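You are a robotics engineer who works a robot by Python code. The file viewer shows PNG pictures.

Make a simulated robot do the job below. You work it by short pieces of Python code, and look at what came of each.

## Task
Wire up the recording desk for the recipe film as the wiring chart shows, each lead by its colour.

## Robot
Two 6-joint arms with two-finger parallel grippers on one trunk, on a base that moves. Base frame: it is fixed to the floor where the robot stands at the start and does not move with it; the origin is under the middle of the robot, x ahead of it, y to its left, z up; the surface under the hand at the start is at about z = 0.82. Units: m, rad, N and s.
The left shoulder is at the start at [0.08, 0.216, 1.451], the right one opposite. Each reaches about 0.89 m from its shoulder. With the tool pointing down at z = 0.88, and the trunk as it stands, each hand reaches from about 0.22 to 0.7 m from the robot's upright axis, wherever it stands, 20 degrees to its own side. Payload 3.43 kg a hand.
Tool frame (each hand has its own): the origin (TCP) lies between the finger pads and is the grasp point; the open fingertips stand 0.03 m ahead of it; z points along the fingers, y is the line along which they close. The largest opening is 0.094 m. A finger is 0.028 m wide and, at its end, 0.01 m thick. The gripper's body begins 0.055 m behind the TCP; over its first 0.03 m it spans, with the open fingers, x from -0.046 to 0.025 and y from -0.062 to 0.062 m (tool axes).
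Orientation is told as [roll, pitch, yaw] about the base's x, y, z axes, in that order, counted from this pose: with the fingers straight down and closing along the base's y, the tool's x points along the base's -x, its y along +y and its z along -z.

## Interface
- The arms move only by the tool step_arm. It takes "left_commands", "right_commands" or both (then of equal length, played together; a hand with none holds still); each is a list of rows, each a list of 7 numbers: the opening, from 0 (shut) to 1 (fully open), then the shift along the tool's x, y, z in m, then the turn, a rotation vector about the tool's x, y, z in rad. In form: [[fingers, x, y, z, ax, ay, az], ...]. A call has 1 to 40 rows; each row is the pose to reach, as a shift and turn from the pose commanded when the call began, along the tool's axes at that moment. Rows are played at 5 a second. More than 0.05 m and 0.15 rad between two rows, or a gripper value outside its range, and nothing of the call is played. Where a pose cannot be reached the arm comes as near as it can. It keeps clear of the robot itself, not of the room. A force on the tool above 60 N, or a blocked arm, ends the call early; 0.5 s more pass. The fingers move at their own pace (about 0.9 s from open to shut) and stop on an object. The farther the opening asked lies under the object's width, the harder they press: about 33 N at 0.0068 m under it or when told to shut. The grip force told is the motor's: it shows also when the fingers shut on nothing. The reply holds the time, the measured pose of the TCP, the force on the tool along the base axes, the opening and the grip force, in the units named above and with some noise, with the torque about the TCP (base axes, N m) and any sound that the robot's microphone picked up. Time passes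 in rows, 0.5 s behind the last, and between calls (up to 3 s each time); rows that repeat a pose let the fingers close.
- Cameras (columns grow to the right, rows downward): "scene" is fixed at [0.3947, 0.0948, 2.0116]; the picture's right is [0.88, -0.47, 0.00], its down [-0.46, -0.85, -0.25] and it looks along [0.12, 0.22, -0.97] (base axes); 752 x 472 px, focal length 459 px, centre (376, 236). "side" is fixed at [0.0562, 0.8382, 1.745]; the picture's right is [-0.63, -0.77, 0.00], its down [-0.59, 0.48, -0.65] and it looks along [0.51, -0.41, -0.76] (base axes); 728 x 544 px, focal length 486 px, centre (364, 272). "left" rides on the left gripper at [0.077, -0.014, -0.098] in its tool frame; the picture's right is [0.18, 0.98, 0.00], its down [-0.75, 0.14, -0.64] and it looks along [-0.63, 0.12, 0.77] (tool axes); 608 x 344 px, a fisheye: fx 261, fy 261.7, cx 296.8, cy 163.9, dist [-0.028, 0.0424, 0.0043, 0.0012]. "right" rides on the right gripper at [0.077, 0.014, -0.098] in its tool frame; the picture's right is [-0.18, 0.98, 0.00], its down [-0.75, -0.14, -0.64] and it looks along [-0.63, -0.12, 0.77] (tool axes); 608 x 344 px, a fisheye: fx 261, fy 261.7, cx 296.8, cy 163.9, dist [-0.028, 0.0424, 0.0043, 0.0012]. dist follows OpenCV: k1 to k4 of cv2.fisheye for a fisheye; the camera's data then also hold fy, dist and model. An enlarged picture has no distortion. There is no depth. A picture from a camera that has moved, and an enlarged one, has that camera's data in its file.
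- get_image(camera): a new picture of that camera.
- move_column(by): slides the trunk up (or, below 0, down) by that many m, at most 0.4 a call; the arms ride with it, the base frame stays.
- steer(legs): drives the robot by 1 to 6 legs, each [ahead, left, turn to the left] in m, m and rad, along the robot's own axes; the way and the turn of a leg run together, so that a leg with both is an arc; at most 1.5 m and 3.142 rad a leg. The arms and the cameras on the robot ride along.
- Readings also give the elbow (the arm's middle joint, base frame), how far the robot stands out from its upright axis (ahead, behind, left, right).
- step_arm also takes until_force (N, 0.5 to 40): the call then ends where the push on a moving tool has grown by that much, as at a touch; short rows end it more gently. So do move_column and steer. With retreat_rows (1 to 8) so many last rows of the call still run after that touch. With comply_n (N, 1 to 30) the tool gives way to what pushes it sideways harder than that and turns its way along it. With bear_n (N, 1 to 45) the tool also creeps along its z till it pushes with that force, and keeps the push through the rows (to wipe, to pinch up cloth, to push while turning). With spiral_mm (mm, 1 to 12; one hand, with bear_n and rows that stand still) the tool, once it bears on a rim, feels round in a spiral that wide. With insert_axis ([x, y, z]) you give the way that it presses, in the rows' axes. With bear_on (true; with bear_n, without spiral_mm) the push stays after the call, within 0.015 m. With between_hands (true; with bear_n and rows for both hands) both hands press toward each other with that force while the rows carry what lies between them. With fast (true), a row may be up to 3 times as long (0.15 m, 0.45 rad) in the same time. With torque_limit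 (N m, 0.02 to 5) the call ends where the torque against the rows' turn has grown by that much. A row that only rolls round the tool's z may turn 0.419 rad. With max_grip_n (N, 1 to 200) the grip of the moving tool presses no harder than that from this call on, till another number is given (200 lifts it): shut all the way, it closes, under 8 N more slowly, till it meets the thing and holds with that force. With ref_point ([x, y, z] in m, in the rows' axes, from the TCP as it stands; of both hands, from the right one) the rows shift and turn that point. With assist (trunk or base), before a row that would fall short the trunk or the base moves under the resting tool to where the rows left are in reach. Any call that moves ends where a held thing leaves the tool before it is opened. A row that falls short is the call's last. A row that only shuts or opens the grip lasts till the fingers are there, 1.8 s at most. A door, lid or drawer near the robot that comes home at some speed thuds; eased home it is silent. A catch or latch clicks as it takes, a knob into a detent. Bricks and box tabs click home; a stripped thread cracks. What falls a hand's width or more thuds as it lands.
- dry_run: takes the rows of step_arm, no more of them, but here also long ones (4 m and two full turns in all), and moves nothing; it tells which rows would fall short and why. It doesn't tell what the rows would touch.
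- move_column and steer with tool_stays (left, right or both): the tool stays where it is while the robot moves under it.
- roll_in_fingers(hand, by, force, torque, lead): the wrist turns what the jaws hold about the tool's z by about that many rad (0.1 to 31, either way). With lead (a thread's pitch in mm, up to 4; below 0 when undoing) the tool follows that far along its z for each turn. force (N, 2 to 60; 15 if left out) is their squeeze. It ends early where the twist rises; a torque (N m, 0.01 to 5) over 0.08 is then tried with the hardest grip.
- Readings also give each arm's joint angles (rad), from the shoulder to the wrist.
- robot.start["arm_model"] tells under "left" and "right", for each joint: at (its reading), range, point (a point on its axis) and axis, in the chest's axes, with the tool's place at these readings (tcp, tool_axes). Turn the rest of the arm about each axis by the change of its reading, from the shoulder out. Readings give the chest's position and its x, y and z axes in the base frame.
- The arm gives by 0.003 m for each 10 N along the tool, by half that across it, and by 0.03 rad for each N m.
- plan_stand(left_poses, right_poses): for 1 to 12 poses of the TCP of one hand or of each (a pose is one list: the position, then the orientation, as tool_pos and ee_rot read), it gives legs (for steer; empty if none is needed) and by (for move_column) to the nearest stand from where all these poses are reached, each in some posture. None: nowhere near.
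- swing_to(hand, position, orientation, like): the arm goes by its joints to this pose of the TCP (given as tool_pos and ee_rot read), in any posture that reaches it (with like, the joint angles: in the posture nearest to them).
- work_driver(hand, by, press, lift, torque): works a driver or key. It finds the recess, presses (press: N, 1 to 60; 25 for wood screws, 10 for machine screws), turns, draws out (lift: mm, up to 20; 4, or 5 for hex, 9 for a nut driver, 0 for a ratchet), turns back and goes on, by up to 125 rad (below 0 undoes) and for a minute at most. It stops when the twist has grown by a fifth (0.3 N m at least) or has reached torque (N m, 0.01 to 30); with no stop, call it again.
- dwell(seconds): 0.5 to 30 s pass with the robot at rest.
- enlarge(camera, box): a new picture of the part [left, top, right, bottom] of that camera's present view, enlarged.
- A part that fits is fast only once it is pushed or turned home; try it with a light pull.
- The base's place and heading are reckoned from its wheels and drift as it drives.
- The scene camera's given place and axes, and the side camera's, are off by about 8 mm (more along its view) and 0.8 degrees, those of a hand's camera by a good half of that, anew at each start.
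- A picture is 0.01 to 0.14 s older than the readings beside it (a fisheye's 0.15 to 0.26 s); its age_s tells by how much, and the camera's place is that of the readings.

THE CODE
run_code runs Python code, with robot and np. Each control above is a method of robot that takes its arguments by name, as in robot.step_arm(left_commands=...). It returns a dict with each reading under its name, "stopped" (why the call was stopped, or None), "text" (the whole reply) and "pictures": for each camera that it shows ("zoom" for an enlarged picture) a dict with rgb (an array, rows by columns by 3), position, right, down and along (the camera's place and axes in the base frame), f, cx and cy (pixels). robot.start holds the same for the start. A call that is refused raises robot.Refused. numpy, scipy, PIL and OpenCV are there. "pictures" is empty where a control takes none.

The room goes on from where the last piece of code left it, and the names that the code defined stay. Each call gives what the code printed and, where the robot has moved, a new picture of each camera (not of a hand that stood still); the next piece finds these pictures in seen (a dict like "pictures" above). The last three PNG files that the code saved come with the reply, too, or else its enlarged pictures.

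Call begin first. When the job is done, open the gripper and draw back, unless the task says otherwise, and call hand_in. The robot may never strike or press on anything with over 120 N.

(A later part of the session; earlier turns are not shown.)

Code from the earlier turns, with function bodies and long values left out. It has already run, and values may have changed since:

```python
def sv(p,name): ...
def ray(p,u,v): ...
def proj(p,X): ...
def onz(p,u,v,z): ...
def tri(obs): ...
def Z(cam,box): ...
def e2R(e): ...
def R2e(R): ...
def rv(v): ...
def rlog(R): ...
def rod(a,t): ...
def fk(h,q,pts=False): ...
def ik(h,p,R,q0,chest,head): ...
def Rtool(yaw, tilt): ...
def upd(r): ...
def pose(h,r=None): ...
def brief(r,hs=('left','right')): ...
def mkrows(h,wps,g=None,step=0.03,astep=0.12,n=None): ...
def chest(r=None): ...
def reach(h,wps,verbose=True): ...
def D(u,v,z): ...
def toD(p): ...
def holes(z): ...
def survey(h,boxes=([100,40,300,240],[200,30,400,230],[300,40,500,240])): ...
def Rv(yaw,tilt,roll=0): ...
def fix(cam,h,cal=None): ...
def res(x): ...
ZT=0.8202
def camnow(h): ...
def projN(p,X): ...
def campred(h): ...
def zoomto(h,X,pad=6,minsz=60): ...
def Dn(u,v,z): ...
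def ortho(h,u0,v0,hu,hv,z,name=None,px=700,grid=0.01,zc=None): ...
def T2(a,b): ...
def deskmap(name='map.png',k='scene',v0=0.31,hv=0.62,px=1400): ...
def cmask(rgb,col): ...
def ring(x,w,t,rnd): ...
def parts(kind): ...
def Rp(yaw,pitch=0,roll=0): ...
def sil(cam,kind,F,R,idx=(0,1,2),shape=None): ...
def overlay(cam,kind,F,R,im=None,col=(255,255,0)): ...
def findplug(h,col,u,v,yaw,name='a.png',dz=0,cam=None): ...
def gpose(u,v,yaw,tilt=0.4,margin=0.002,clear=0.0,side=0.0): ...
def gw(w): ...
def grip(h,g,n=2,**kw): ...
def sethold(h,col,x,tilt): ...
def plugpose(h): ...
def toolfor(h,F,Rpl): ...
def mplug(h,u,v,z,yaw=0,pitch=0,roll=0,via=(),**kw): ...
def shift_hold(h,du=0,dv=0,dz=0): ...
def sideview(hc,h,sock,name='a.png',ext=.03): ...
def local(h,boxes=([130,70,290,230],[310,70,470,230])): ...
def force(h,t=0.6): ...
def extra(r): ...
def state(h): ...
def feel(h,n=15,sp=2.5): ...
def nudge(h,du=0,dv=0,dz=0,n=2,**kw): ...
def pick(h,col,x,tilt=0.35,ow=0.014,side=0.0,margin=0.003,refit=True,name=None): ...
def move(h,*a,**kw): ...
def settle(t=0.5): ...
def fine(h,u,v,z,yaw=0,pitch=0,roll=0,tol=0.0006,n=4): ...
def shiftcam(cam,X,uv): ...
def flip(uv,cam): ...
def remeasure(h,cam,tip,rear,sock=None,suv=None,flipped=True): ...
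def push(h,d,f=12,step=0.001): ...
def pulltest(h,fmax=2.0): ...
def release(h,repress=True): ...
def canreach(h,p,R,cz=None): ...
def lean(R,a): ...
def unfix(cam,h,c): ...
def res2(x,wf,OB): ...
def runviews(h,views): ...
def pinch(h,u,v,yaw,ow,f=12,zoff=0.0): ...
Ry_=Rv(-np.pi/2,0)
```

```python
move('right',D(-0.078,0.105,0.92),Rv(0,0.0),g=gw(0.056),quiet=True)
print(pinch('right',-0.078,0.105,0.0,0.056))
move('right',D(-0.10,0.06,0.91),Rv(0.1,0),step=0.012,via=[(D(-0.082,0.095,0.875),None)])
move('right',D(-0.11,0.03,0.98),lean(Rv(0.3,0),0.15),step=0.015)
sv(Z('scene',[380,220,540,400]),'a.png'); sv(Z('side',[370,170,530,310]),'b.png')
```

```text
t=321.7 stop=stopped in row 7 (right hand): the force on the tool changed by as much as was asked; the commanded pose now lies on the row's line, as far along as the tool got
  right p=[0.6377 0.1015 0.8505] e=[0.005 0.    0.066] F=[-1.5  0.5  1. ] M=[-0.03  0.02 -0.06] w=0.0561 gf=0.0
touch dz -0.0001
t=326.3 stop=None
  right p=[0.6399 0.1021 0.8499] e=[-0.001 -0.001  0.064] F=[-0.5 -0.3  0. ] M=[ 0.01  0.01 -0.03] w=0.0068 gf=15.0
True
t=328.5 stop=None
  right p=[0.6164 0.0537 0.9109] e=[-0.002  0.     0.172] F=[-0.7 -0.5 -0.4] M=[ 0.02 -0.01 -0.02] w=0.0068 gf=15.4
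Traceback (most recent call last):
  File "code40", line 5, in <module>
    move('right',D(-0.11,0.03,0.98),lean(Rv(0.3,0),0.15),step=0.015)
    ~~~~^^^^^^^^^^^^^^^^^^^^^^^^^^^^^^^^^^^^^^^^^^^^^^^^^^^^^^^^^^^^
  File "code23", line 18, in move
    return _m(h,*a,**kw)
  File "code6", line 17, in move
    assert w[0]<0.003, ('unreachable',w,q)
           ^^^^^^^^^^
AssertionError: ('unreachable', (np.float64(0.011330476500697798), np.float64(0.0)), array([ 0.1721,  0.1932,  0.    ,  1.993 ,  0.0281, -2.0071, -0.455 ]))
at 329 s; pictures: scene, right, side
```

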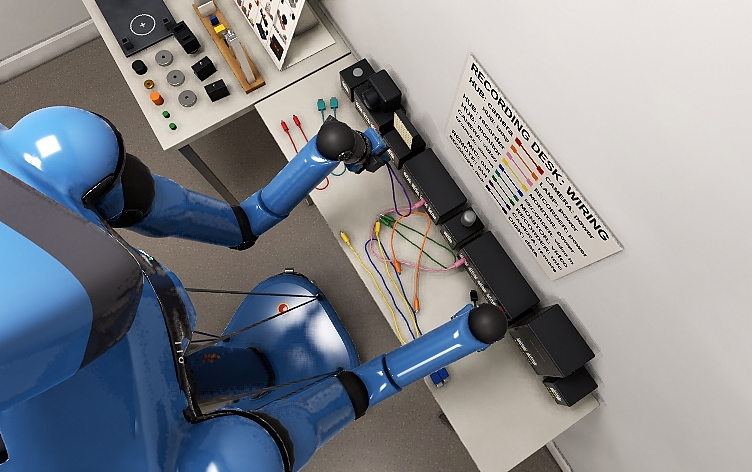

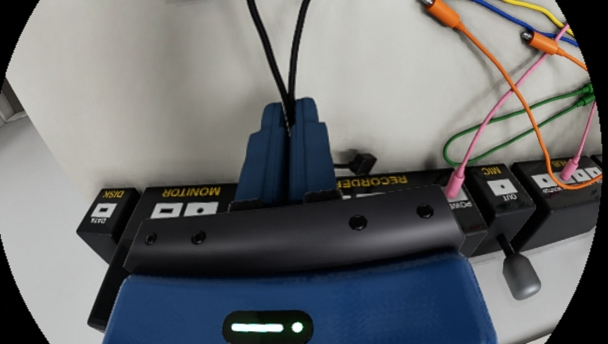

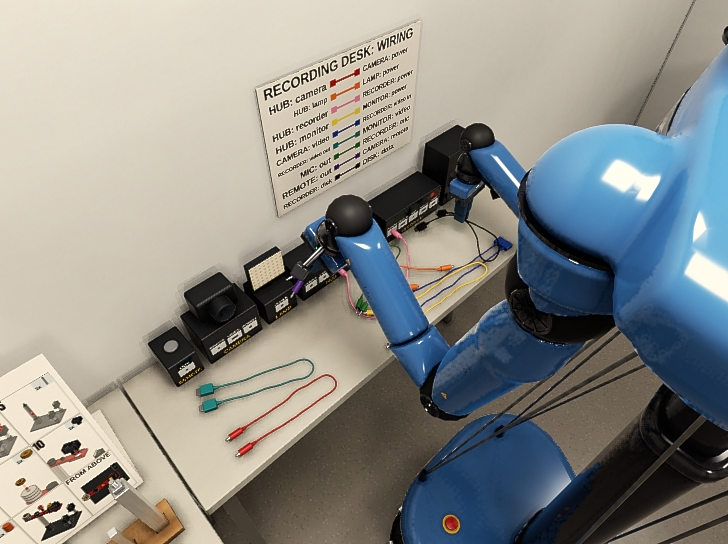

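```python
move('right',D(-0.11,0.03,0.95),lean(Rv(0.2,0),0.15),step=0.015,quiet=True)
move('right',D(-0.125,-0.04,0.95),lean(Rv(1.0,0),0.2),step=0.015,quiet=True)
sv(Z('side',[400,160,560,300]),'b.png')
move('right',D(-0.125,-0.05,0.87),Rv(1.0,0),step=0.012,quiet=True)
move('right',D(-0.125,-0.05,0.853),Rv(1.0,0),step=0.004,until_force=3,quiet=True)
grip('right',gw(0.05),3,max_grip_n=200)
move('right',D(-0.125,-0.05,0.92),Rv(1.0,0.1),step=0.015,quiet=True)
o=ortho('right',-0.11,0.0,0.11,0.11,ZT+0.004,'c.png',grid=0.02,px=700)
```

```text
t=337.0 stop=None
  right p=[ 0.5999 -0.0558  0.8511] e=[ 0.003 -0.004  1.07 ] F=[ 0.4  0.1 -0.6] M=[-0.02 -0.01  0.01] w=0.0498 gf=0.2
at 338 s; pictures: scene, right, side, b.png, c.png
```

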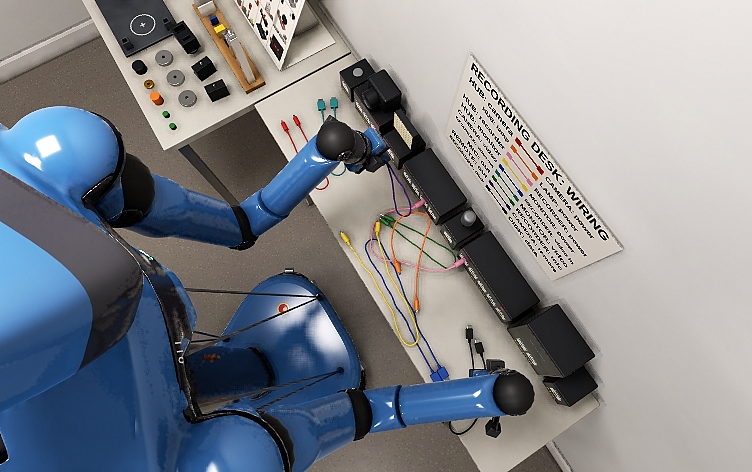

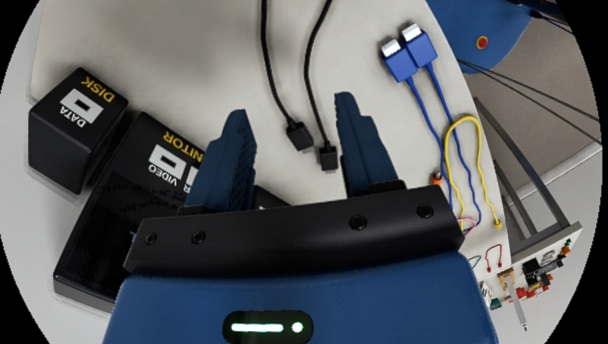

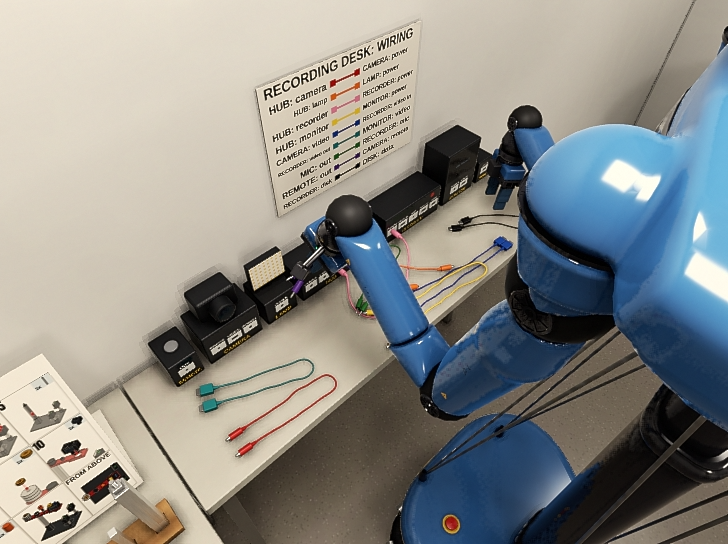

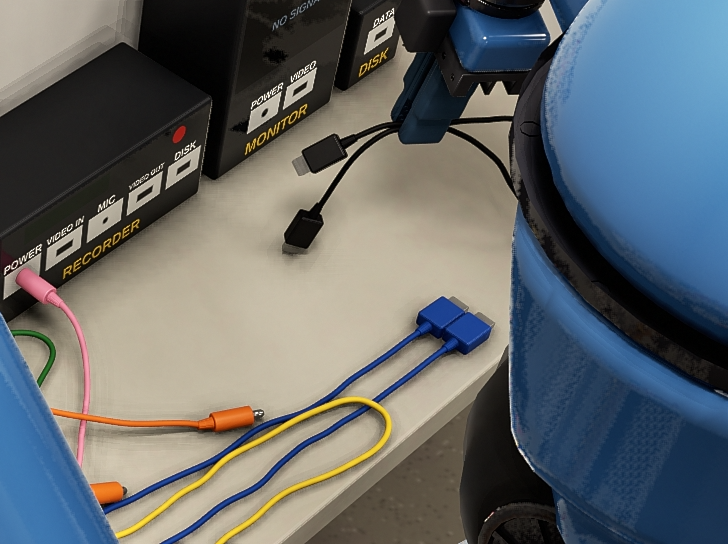

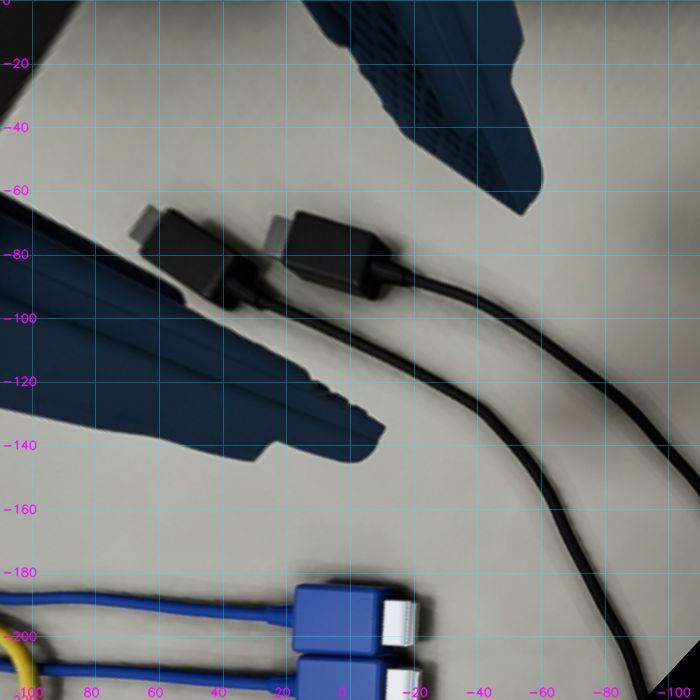

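```python
move('right',D(-0.14,-0.05,0.97),lean(Rv(0.8,0.4),0.1),quiet=True)
r=move('left',D(-0.10,0.46,1.17),lean(Ry_,0.95),step=0.02,until_force=3)
sv(Z('side',[200,150,500,400]),'a.png')
r=move('left',D(-0.12,0.68,1.17),lean(Ry_,0.95),step=0.02,until_force=3)
sv(Z('side',[200,150,500,400]),'b.png')
sv(Z('scene',[290,90,460,290]),'c.png')
```

```text
t=346.3 stop=None
  left p=[0.5929 0.4537 1.171 ] e=[ 0.954  0.003 -1.503] F=[0.2 0.4 0. ] M=[0.   0.05 0.01] w=0.0064 gf=14.1
t=348.4 stop=stopped in row 2 (left hand): the force on the tool changed by as much as was asked; the commanded pose now lies on the row's line, as far along as the tool got
  left p=[0.5897 0.471  1.1689] e=[ 0.954  0.003 -1.503] F=[ 0.2  0.5 -0.4] M=[ 0.02  0.01 -0.01] w=0.0064 gf=14.2
at 349 s; pictures: scene, right, left, side, a.png, b.png, c.png
```

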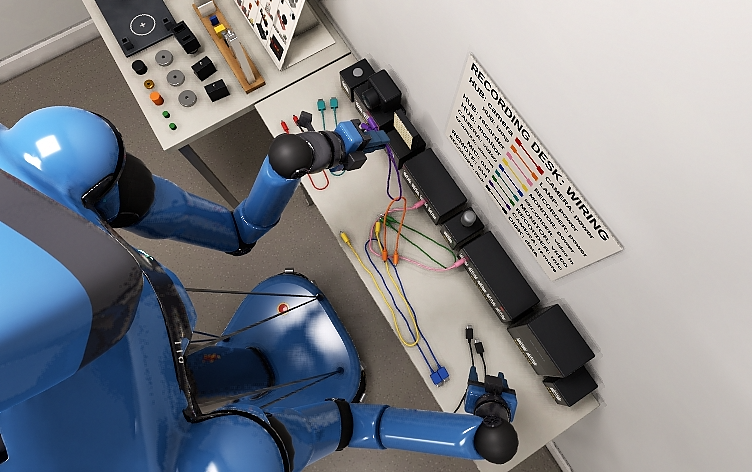

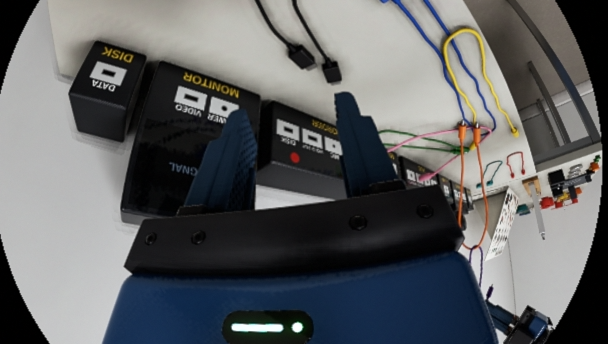

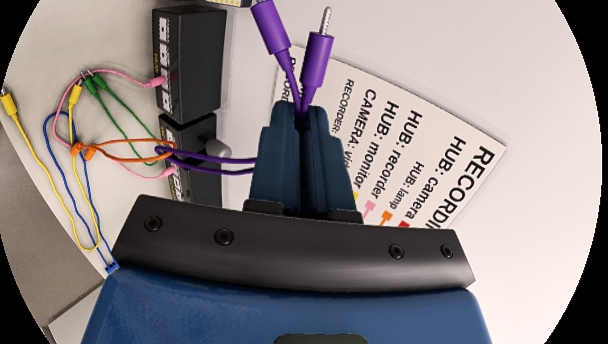

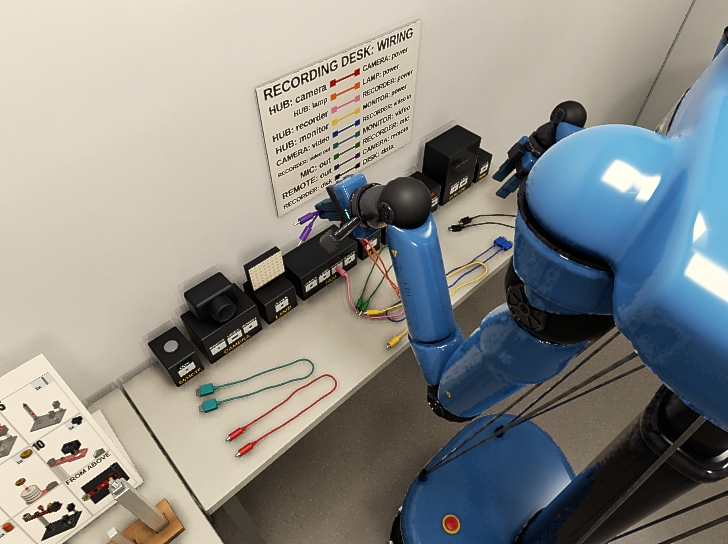

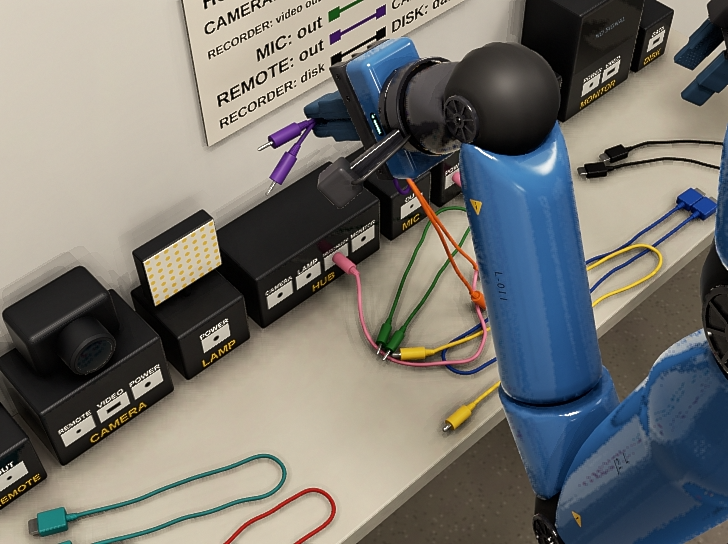

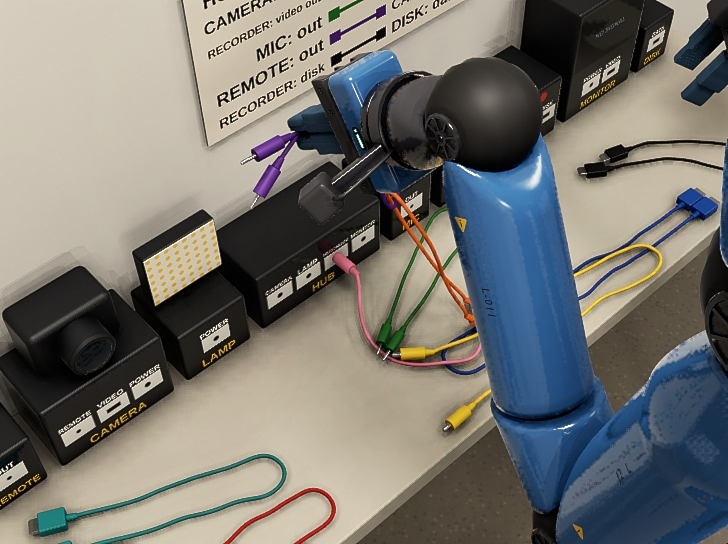

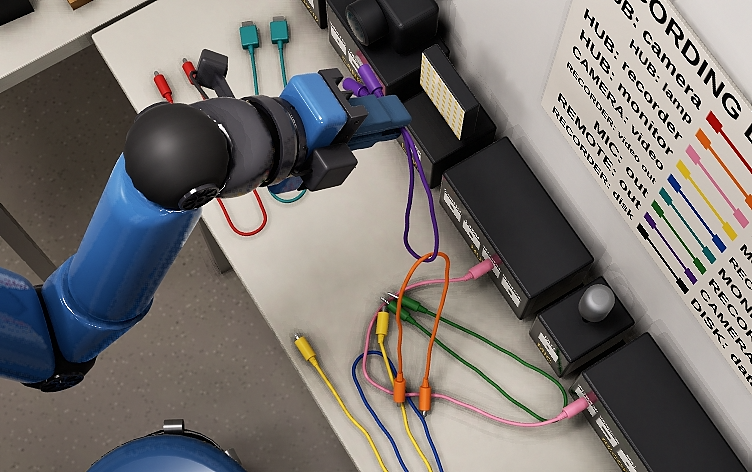

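```python
def Rroll(yaw,tilt,a):  # tool z tipped toward the tool's +y side by a
    return Rp(yaw)@rv([a,0,0])@Rp(yaw).T@Rv(yaw,tilt)
print(Rroll(0,0,0.2)[:,2])
for cz in (1.379,1.35):
    print(cz,canreach('right',D(-0.148,0.592,0.851),Rroll(-0.42,0.05,0.15),cz),canreach('right',D(-0.148,0.592,0.88),Rroll(-0.42,0.05,0.15),cz),canreach('right',D(-0.12,0.45,1.1),lean(Rroll(-0.42,0.05,0.3),0.5),cz),canreach('left',D(-0.08,0.86,1.25),lean(Ry_,1.1),cz))
r=move('left',D(-0.10,0.46,1.28),lean(Ry_,1.15),step=0.015)
r=move('left',D(-0.08,0.86,1.28),lean(Ry_,1.15),step=0.016)
settle(2)
sv(Z('side',[130,200,400,470]),'a.png')
```

```text
[-0.0132  0.1982 -0.9801]
1.379 (np.float64(0.0), np.float64(0.53), np.float64(0.57)) (np.float64(0.0), np.float64(0.66), np.float64(0.75)) (np.float64(0.0), np.float64(0.31), np.float64(2.0)) (np.float64(0.0), np.float64(0.34), np.float64(2.03))
1.35 (np.float64(0.0), np.float64(0.66), np.float64(0.75)) (np.float64(0.0), np.float64(0.55), np.float64(0.87)) (np.float64(0.0), np.float64(0.23), np.float64(2.03)) (np.float64(0.0), np.float64(0.29), np.float64(2.03))
Traceback (most recent call last):
  File "code43", line 7, in <module>
    r=move('left',D(-0.10,0.46,1.28),lean(Ry_,1.15),step=0.015)
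  File "code23", line 18, in move
    return _m(h,*a,**kw)
  File "code6", line 17, in move
    assert w[0]<0.003, ('unreachable',w,q)
           ^^^^^^^^^^
AssertionError: ('unreachable', (np.float64(0.033875450642804006), np.float64(0.0)), array([-0.2762,  0.3682,  0.    ,  2.5656, -0.2606, -1.863 , -1.5331]))
at 349 s; pictures: none, as the robot has not moved
```

```python
for wp in ([(D(-0.07,0.46,1.25),lean(Ry_,1.05)),(D(-0.06,0.86,1.27),lean(Ry_,1.05))],[(D(-0.06,0.46,1.26),lean(Ry_,0.95)),(D(-0.06,0.86,1.27),lean(Ry_,0.95))]):
    print(reach('left',wp))
r=move('left',D(-0.065,0.46,1.255),lean(Ry_,1.0),step=0.012)
r=move('left',D(-0.065,0.86,1.27),lean(Ry_,1.05),step=0.016)
settle(2)
sv(Z('side',[130,200,400,470]),'a.png')
```

```text
((np.float64(1.1445543528495542e-05), np.float64(0.026989212779722216)), array([ 0.8621,  0.6565,  0.    ,  1.9713,  0.7317, -1.7283, -1.9591]))
((np.float64(0.0014596346770936776), np.float64(0.0)), array([ 0.8432,  0.7073,  0.    ,  1.9429,  0.6817, -1.8323, -1.9449]))
t=351.4 stop=None
  left p=[0.6251 0.4545 1.257 ] e=[ 0.996  0.003 -1.504] F=[-0.5  0.  -0.9] M=[0.01 0.07 0.02] w=0.0064 gf=14.0
t=357.3 stop=None
  left p=[0.6    0.856  1.2667] e=[ 1.046 -0.006 -1.502] F=[ 0.6 -0.7 -0.1] M=[-0.03  0.05  0.  ] w=0.0064 gf=14.4
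at 359 s; pictures: scene, left, side, a.png
```

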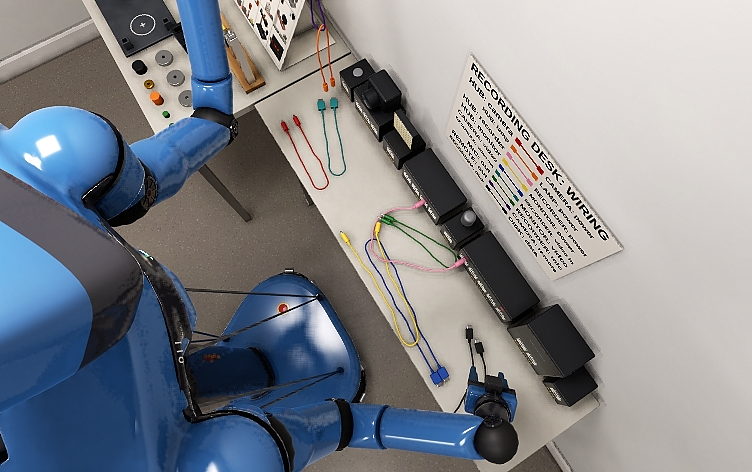

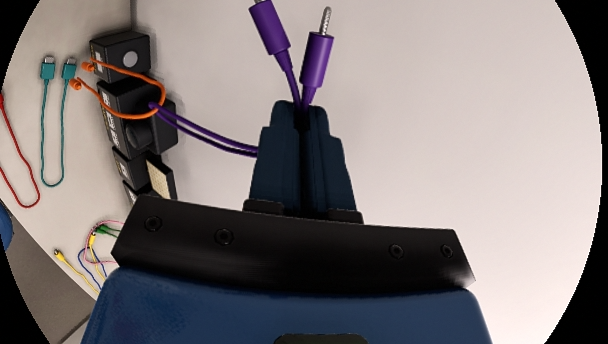

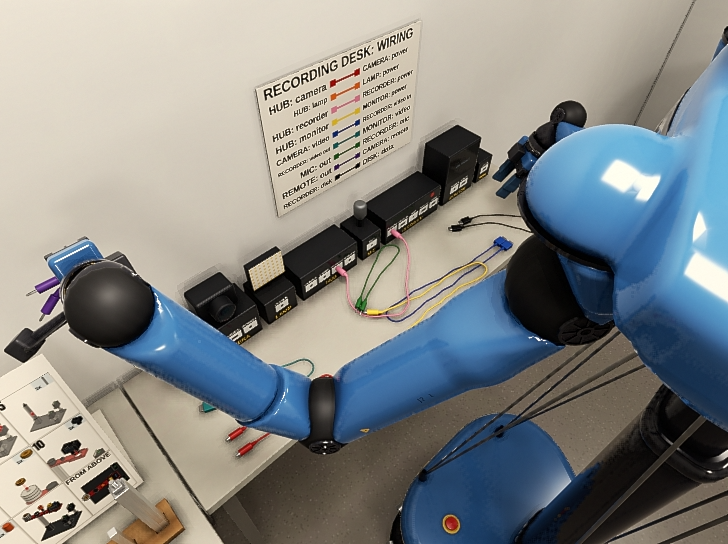

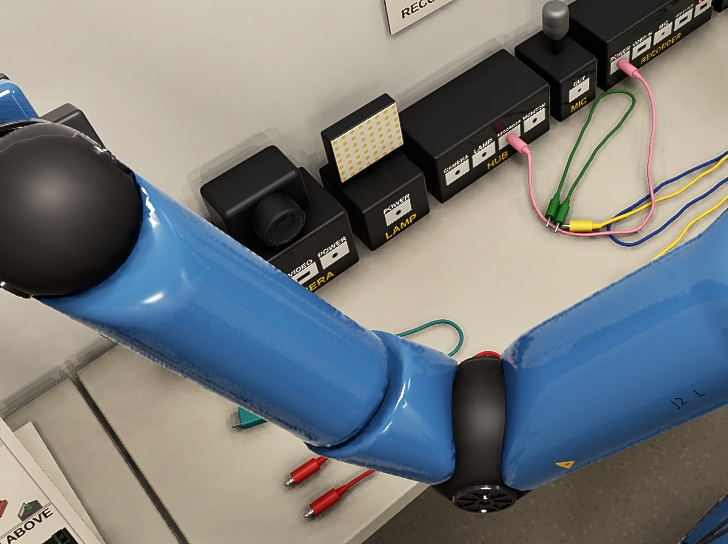

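```python
move('left',D(-0.09,0.87,1.275),lean(Ry_,1.05),step=0.01,quiet=True)
move('right',D(-0.148,0.592,0.90),Rroll(-0.42,0.05,0.15),g=gw(0.022),via=[(D(-0.14,0.2,0.97),Rv(0,0.35)),(D(-0.14,0.45,0.95),Rroll(-0.3,0.2,0.15))],hold=1)
o=ortho('right',-0.15,0.595,0.05,0.05,ZT+0.002,'c.png',grid=0.01,px=600)
```

```text
t=369.8 stop=None
  right p=[0.5336 0.582  0.8976] e=[ 0.147 -0.05  -0.363] F=[-0.5 -0.8 -0.4] M=[ 0.02 -0.01  0.  ] w=0.0220 gf=0.1
at 370 s; pictures: scene, right, left, side, c.png
```

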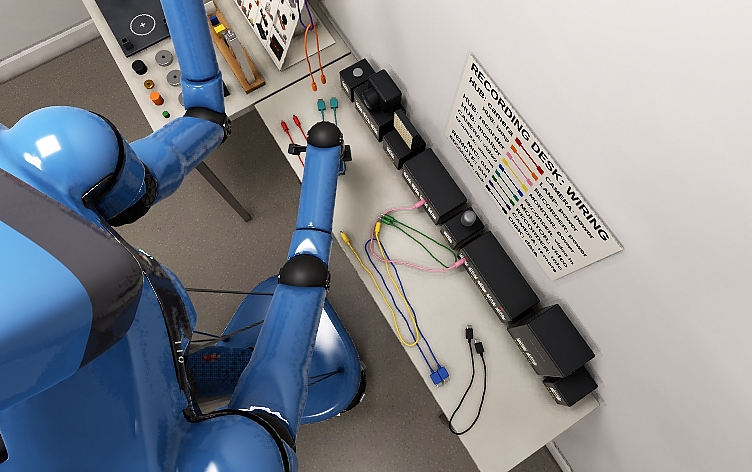

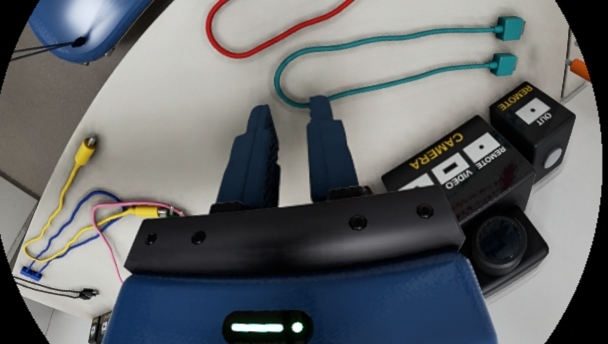

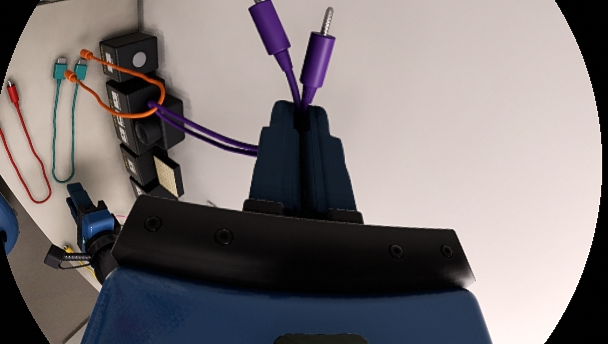

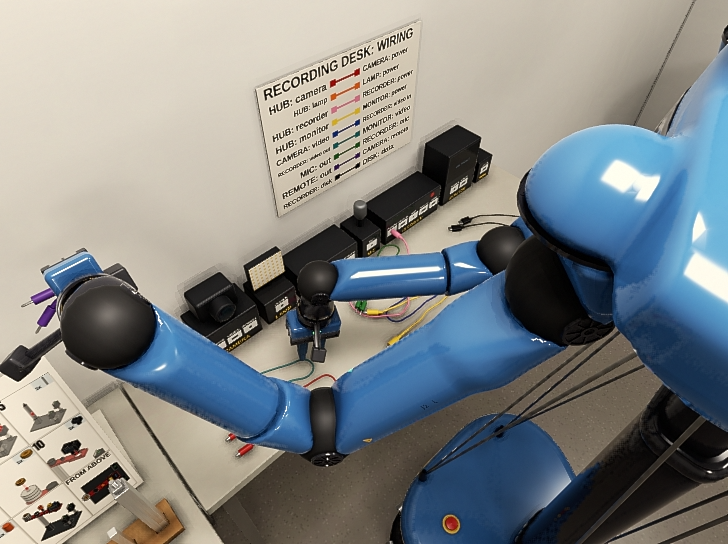

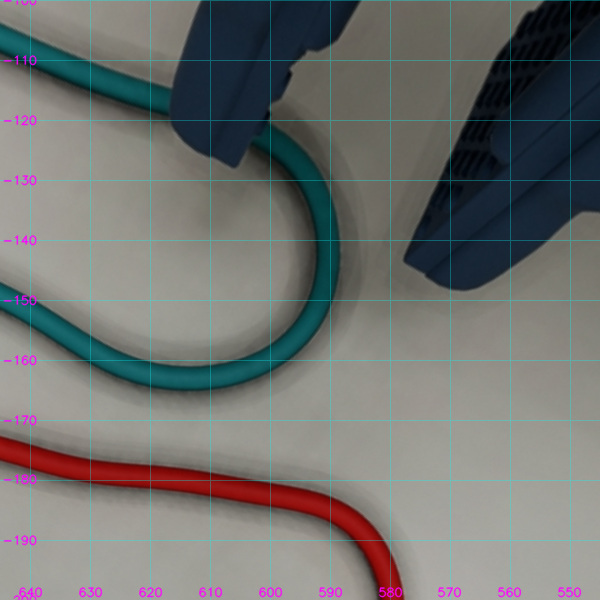

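```python
R=Rroll(-0.40,0.02,0.10); tip=D(-0.147,0.594,ZT); p=tip-R[:,2]*0.0304
print(canreach('right',p,R))
move('right',p+[0,0,0.02],R,g=gw(0.024),hold=1,quiet=True)
r=move('right',p+[0,0,0.007],R,step=0.005,until_force=3,quiet=True)
r=move('right',p+[0,0,-0.002],R,step=0.0015,until_force=2.5,quiet=True); print(r['right_tool_pos'][2]-p[2])
grip('right',gw(0.011),2)
r=nudge('right',dz=-0.003,n=3,until_force=2.5); print(r['right_tool_pos'][2]-p[2])
grip('right',0.0,4,max_grip_n=14)
move('right',D(-0.14,0.56,0.92),R,step=0.012)
sv(Z('right',[200,20,460,200]),'a.png')
```

```text
(np.float64(0.0), np.float64(0.36), np.float64(0.39))
t=374.2 stop=stopped in row 8 (right hand): the force on the tool changed by as much as was asked; the commanded pose now lies on the row's line, as far along as the tool got
  right p=[0.5356 0.5815 0.8516] e=[ 0.096 -0.017 -0.334] F=[ 0.1 -0.8  1.5] M=[-0.01  0.05  0.  ] w=0.0236 gf=0.2
0.0011579227992214447
t=375.2 stop=None
  right p=[0.5357 0.5815 0.8521] e=[ 0.105 -0.02  -0.335] F=[-0.6  0.4  0.1] M=[ 0.01 -0.02  0.01] w=0.0108 gf=0.1
  >> stopped in row 2 (right hand): the force on the tool changed by as much as was asked; the commanded pose now lies on the row's line, as far along as the tool got
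0.0014579227992214117
t=378.8 stop=None
  right p=[0.5341 0.5813 0.8535] e=[ 0.098 -0.021 -0.335] F=[-0.8 -0.8  0.3] M=[0.01 0.   0.02] w=0.0034 gf=13.0
t=380.6 stop=None
  right p=[0.544  0.5489 0.9172] e=[ 0.099 -0.017 -0.335] F=[0.2 0.6 0.5] M=[0.05 0.01 0.02] w=0.0033 gf=12.4
at 381 s; pictures: scene, right, side, a.png
```

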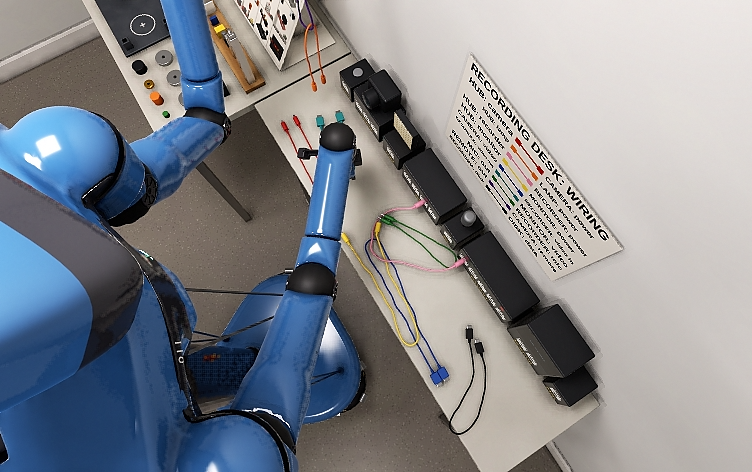

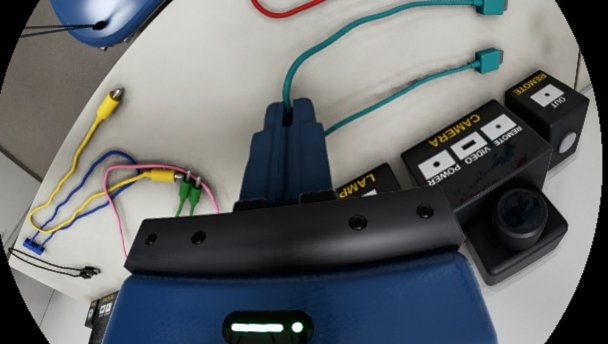

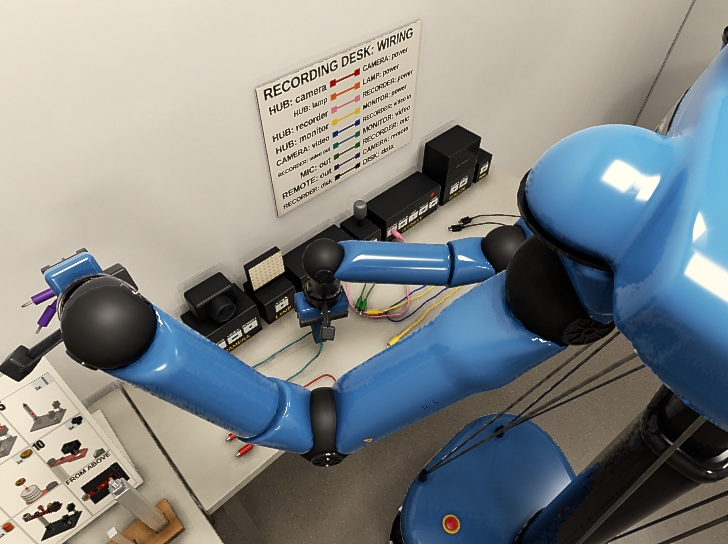

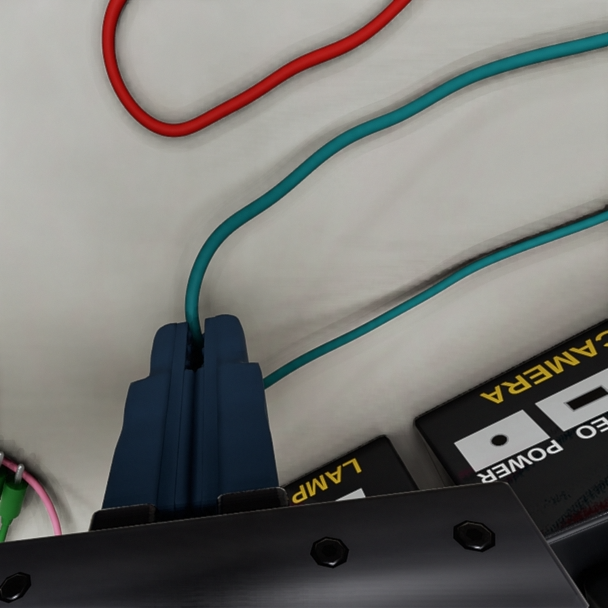

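```python
wps=[(D(-0.12,0.50,1.05),lean(Rv(-0.5,0),0.4)),(D(-0.11,0.47,1.14),lean(Rv(-0.6,0),0.65)),(D(-0.11,0.10,1.14),lean(Rv(-0.8,0),0.85))]
print(reach('right',wps))
wps2=[(D(-0.11,0.13,1.14),lean(Rv(-1.6,0),0.85)),(D(-0.11,0.15,1.14),lean(Rv(-2.47,0),0.85)),(D(-0.12,0.17,1.07),lean(Rv(-2.47,0),0.7)),(D(-0.17,0.27,0.95),lean(Rv(-2.47,0),0.35)),(D(-0.2,0.30,0.865),lean(Rv(-2.47,0),0.1))]
print(reach('right',wps+wps2))
move('right',*wps[1],via=wps[:1],step=0.015,quiet=True)
sv(Z('side',[200,200,450,420]),'a.png')
move('right',*wps[2],step=0.015,quiet=True)
settle(1)
sv(Z('side',[330,110,540,330]),'b.png')
```

```text
((np.float64(6.99672194153068e-05), np.float64(0.03452792654278669)), array([-0.0158,  0.0837,  0.    ,  2.5311, -0.0141, -1.765 ,  0.8094]))
((np.float64(0.014891172143004791), np.float64(0.0)), array([-0.5926,  0.0354,  0.    ,  1.8162, -0.0571, -1.7685,  3.002 ]))
at 392 s; pictures: scene, right, side, a.png, b.png
```

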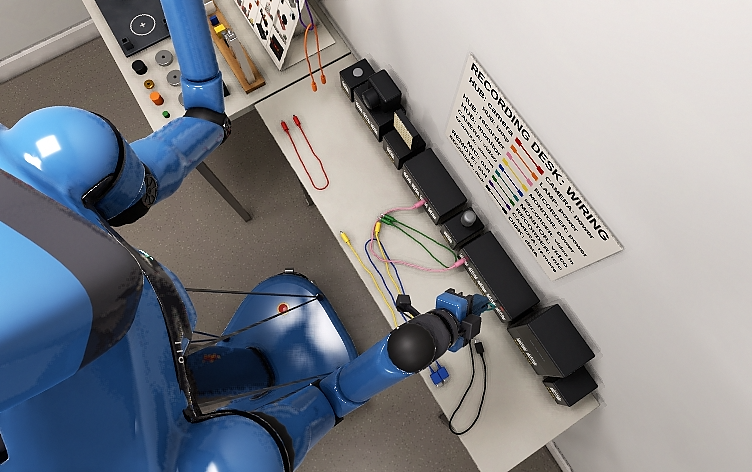

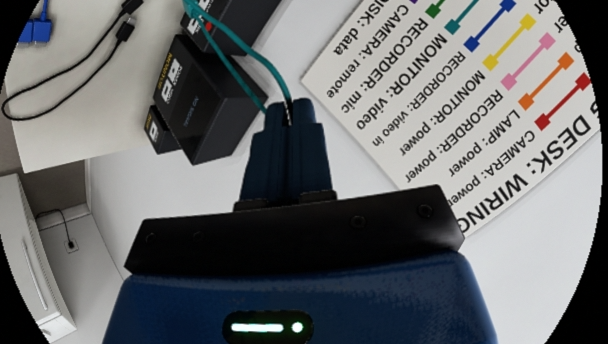

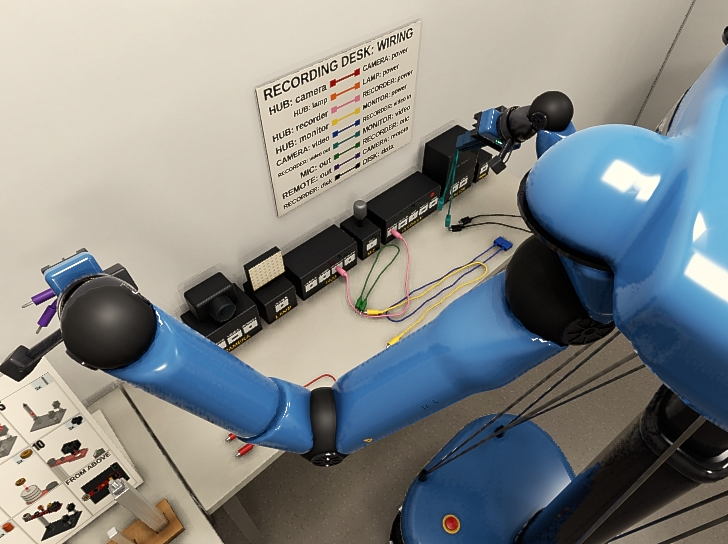

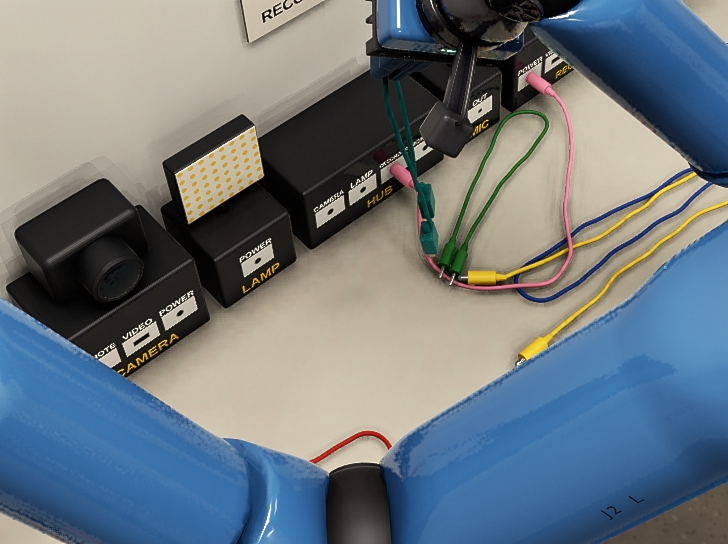

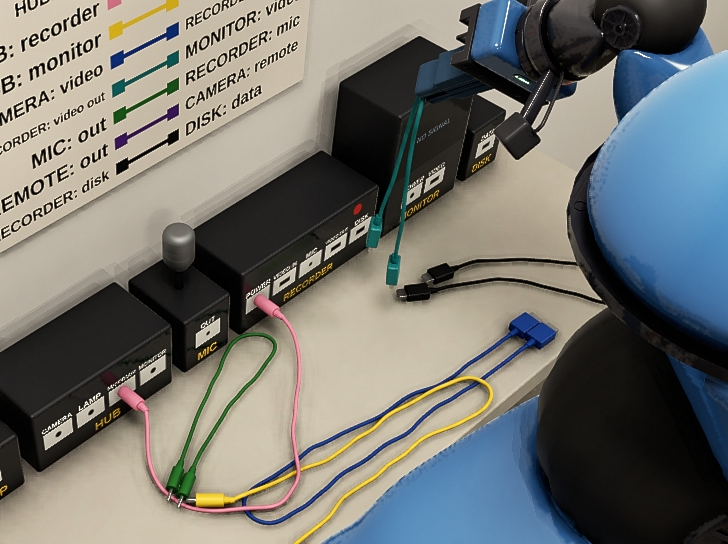

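```python
def tipw(u,v,hh,R): return (D(u,v,ZT+hh)-R[:,2]*0.03,R)
Y=-2.3
w1=[tipw(-0.085,0.11,0.30,lean(Rv(-1.5,0),0.85)),tipw(-0.07,0.125,0.29,lean(Rv(Y,0),0.8))]
T=np.array([-0.06,0.12]); e=np.array([-0.62,0.78]); w2=[]
for hh,s_,ln in ((0.245,0.0,0.7),(0.225,0.05,0.68),(0.19,0.12,0.6),(0.14,0.18,0.48),(0.08,0.222,0.3),(0.035,0.236,0.12)):
    w2.append(tipw(*(T+e*s_),hh,lean(Rv(Y,0),ln)))
print(reach('right',w1),reach('right',w1+w2))
move('right',*w1[-1],via=w1[:-1],astep=0.08,quiet=True); settle(1)
sv(Z('side',[350,130,530,310]),'a.png')
move('right',*w2[3],via=w2[:3],step=0.012,quiet=True); settle(0.5)
sv(Z('side',[350,170,530,330]),'b.png')
sv(Z('scene',[370,220,520,370]),'c.png')
```

```text
((np.float64(9.511032560085866e-05), np.float64(0.03625772125004367)), array([-0.1006,  0.135 ,  0.    ,  2.4495, -0.0758, -1.7867,  2.3558])) ((np.float64(9.511032560085866e-05), np.float64(0.03625772125004367)), array([-0.6249,  0.018 ,  0.    ,  1.8963, -0.0725, -1.8164,  2.9064]))
at 406 s; pictures: scene, right, side, a.png, b.png, c.png
```

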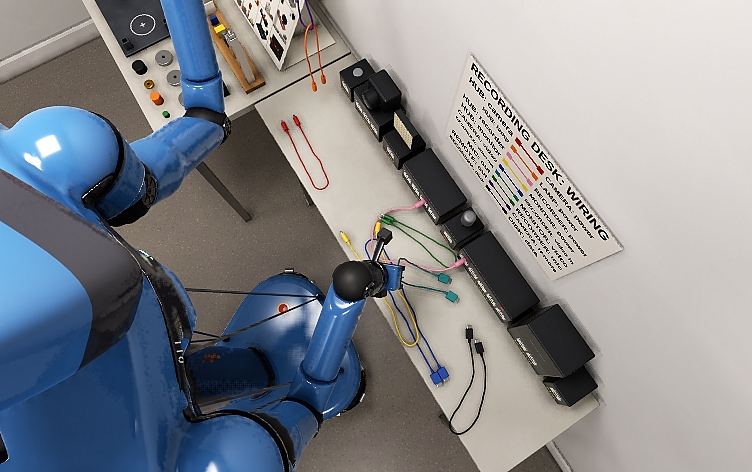

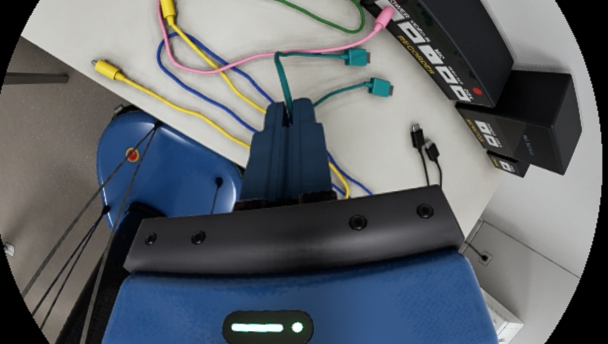

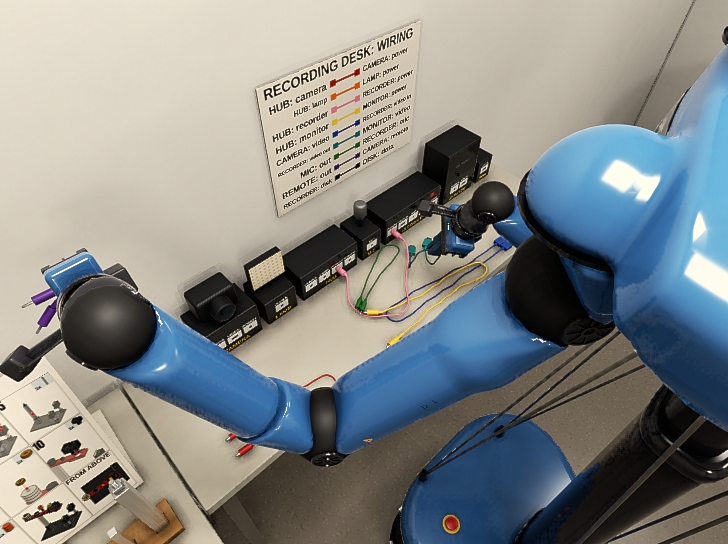

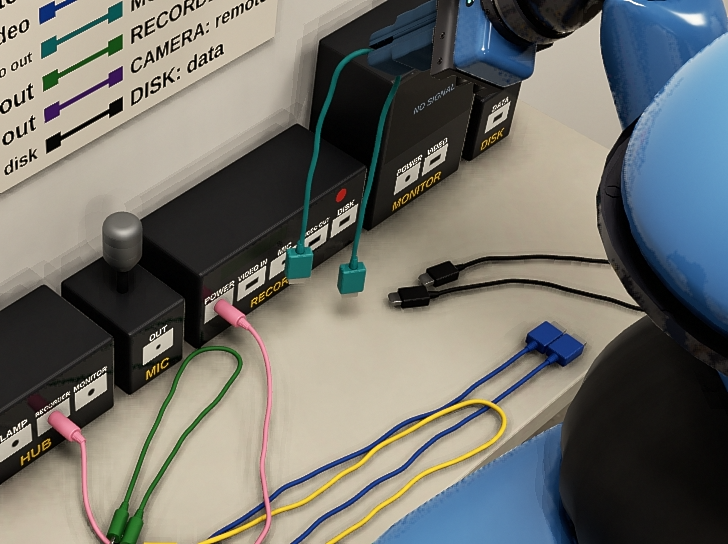

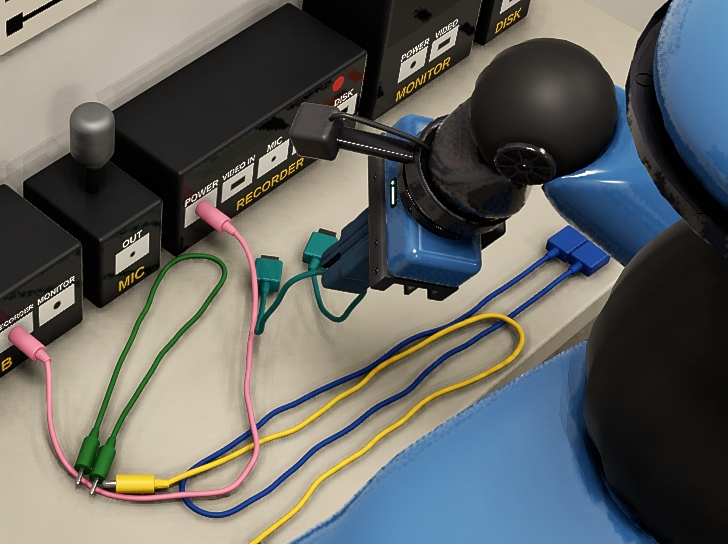

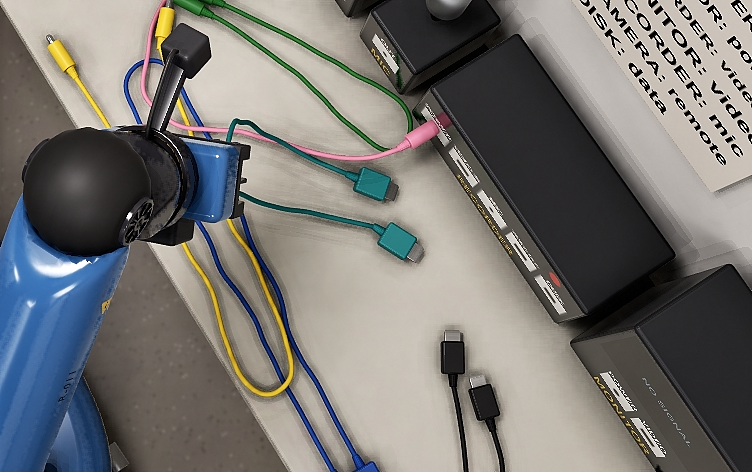

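```python
w=[tipw(-0.195,0.275,0.07,lean(Rv(Y,0),0.3)),tipw(-0.21,0.28,0.022,lean(Rv(Y,0),0.12))]
move('right',*w[-1],via=w[:-1],step=0.012,quiet=True)
grip('right',gw(0.016),2,max_grip_n=200)
p,R=pose('right'); move('right',p+[0,0,0.07],lean(Rv(Y,0),0.3),step=0.015,quiet=True)
move('right',D(-0.14,-0.05,0.96),Rv(0.3,0.4),via=[(D(-0.16,0.15,0.96),lean(Rv(-1.2,0),0.4))],quiet=True)
# left: bring the chain back, plugs over (-0.11,0.47)
move('left',D(-0.15,0.60,1.265),lean(Ry_,1.05),step=0.015,quiet=True) if reach('left',[(D(-0.15,0.60,1.265),lean(Ry_,1.05))])[0][0]<0.003 else move('left',D(-0.08,0.60,1.26),lean(Ry_,1.03),step=0.015,quiet=True)
settle(1.5); print(toD(pose('left')[0]))
sv(Z('side',[150,170,420,430]),'a.png')
sv(Z('scene',[270,40,460,250]),'c.png')
```

```text
t=409.8 stop=None
  right p=[0.4911 0.2672 0.8713] e=[ 0.091  0.077 -2.23 ] F=[ 0.6  0.4 -0.2] M=[0.   0.01 0.02] w=0.0164 gf=0.0
[-0.0795  0.5995  1.2596]
at 423 s; pictures: scene, right, left, side, a.png, c.png
```

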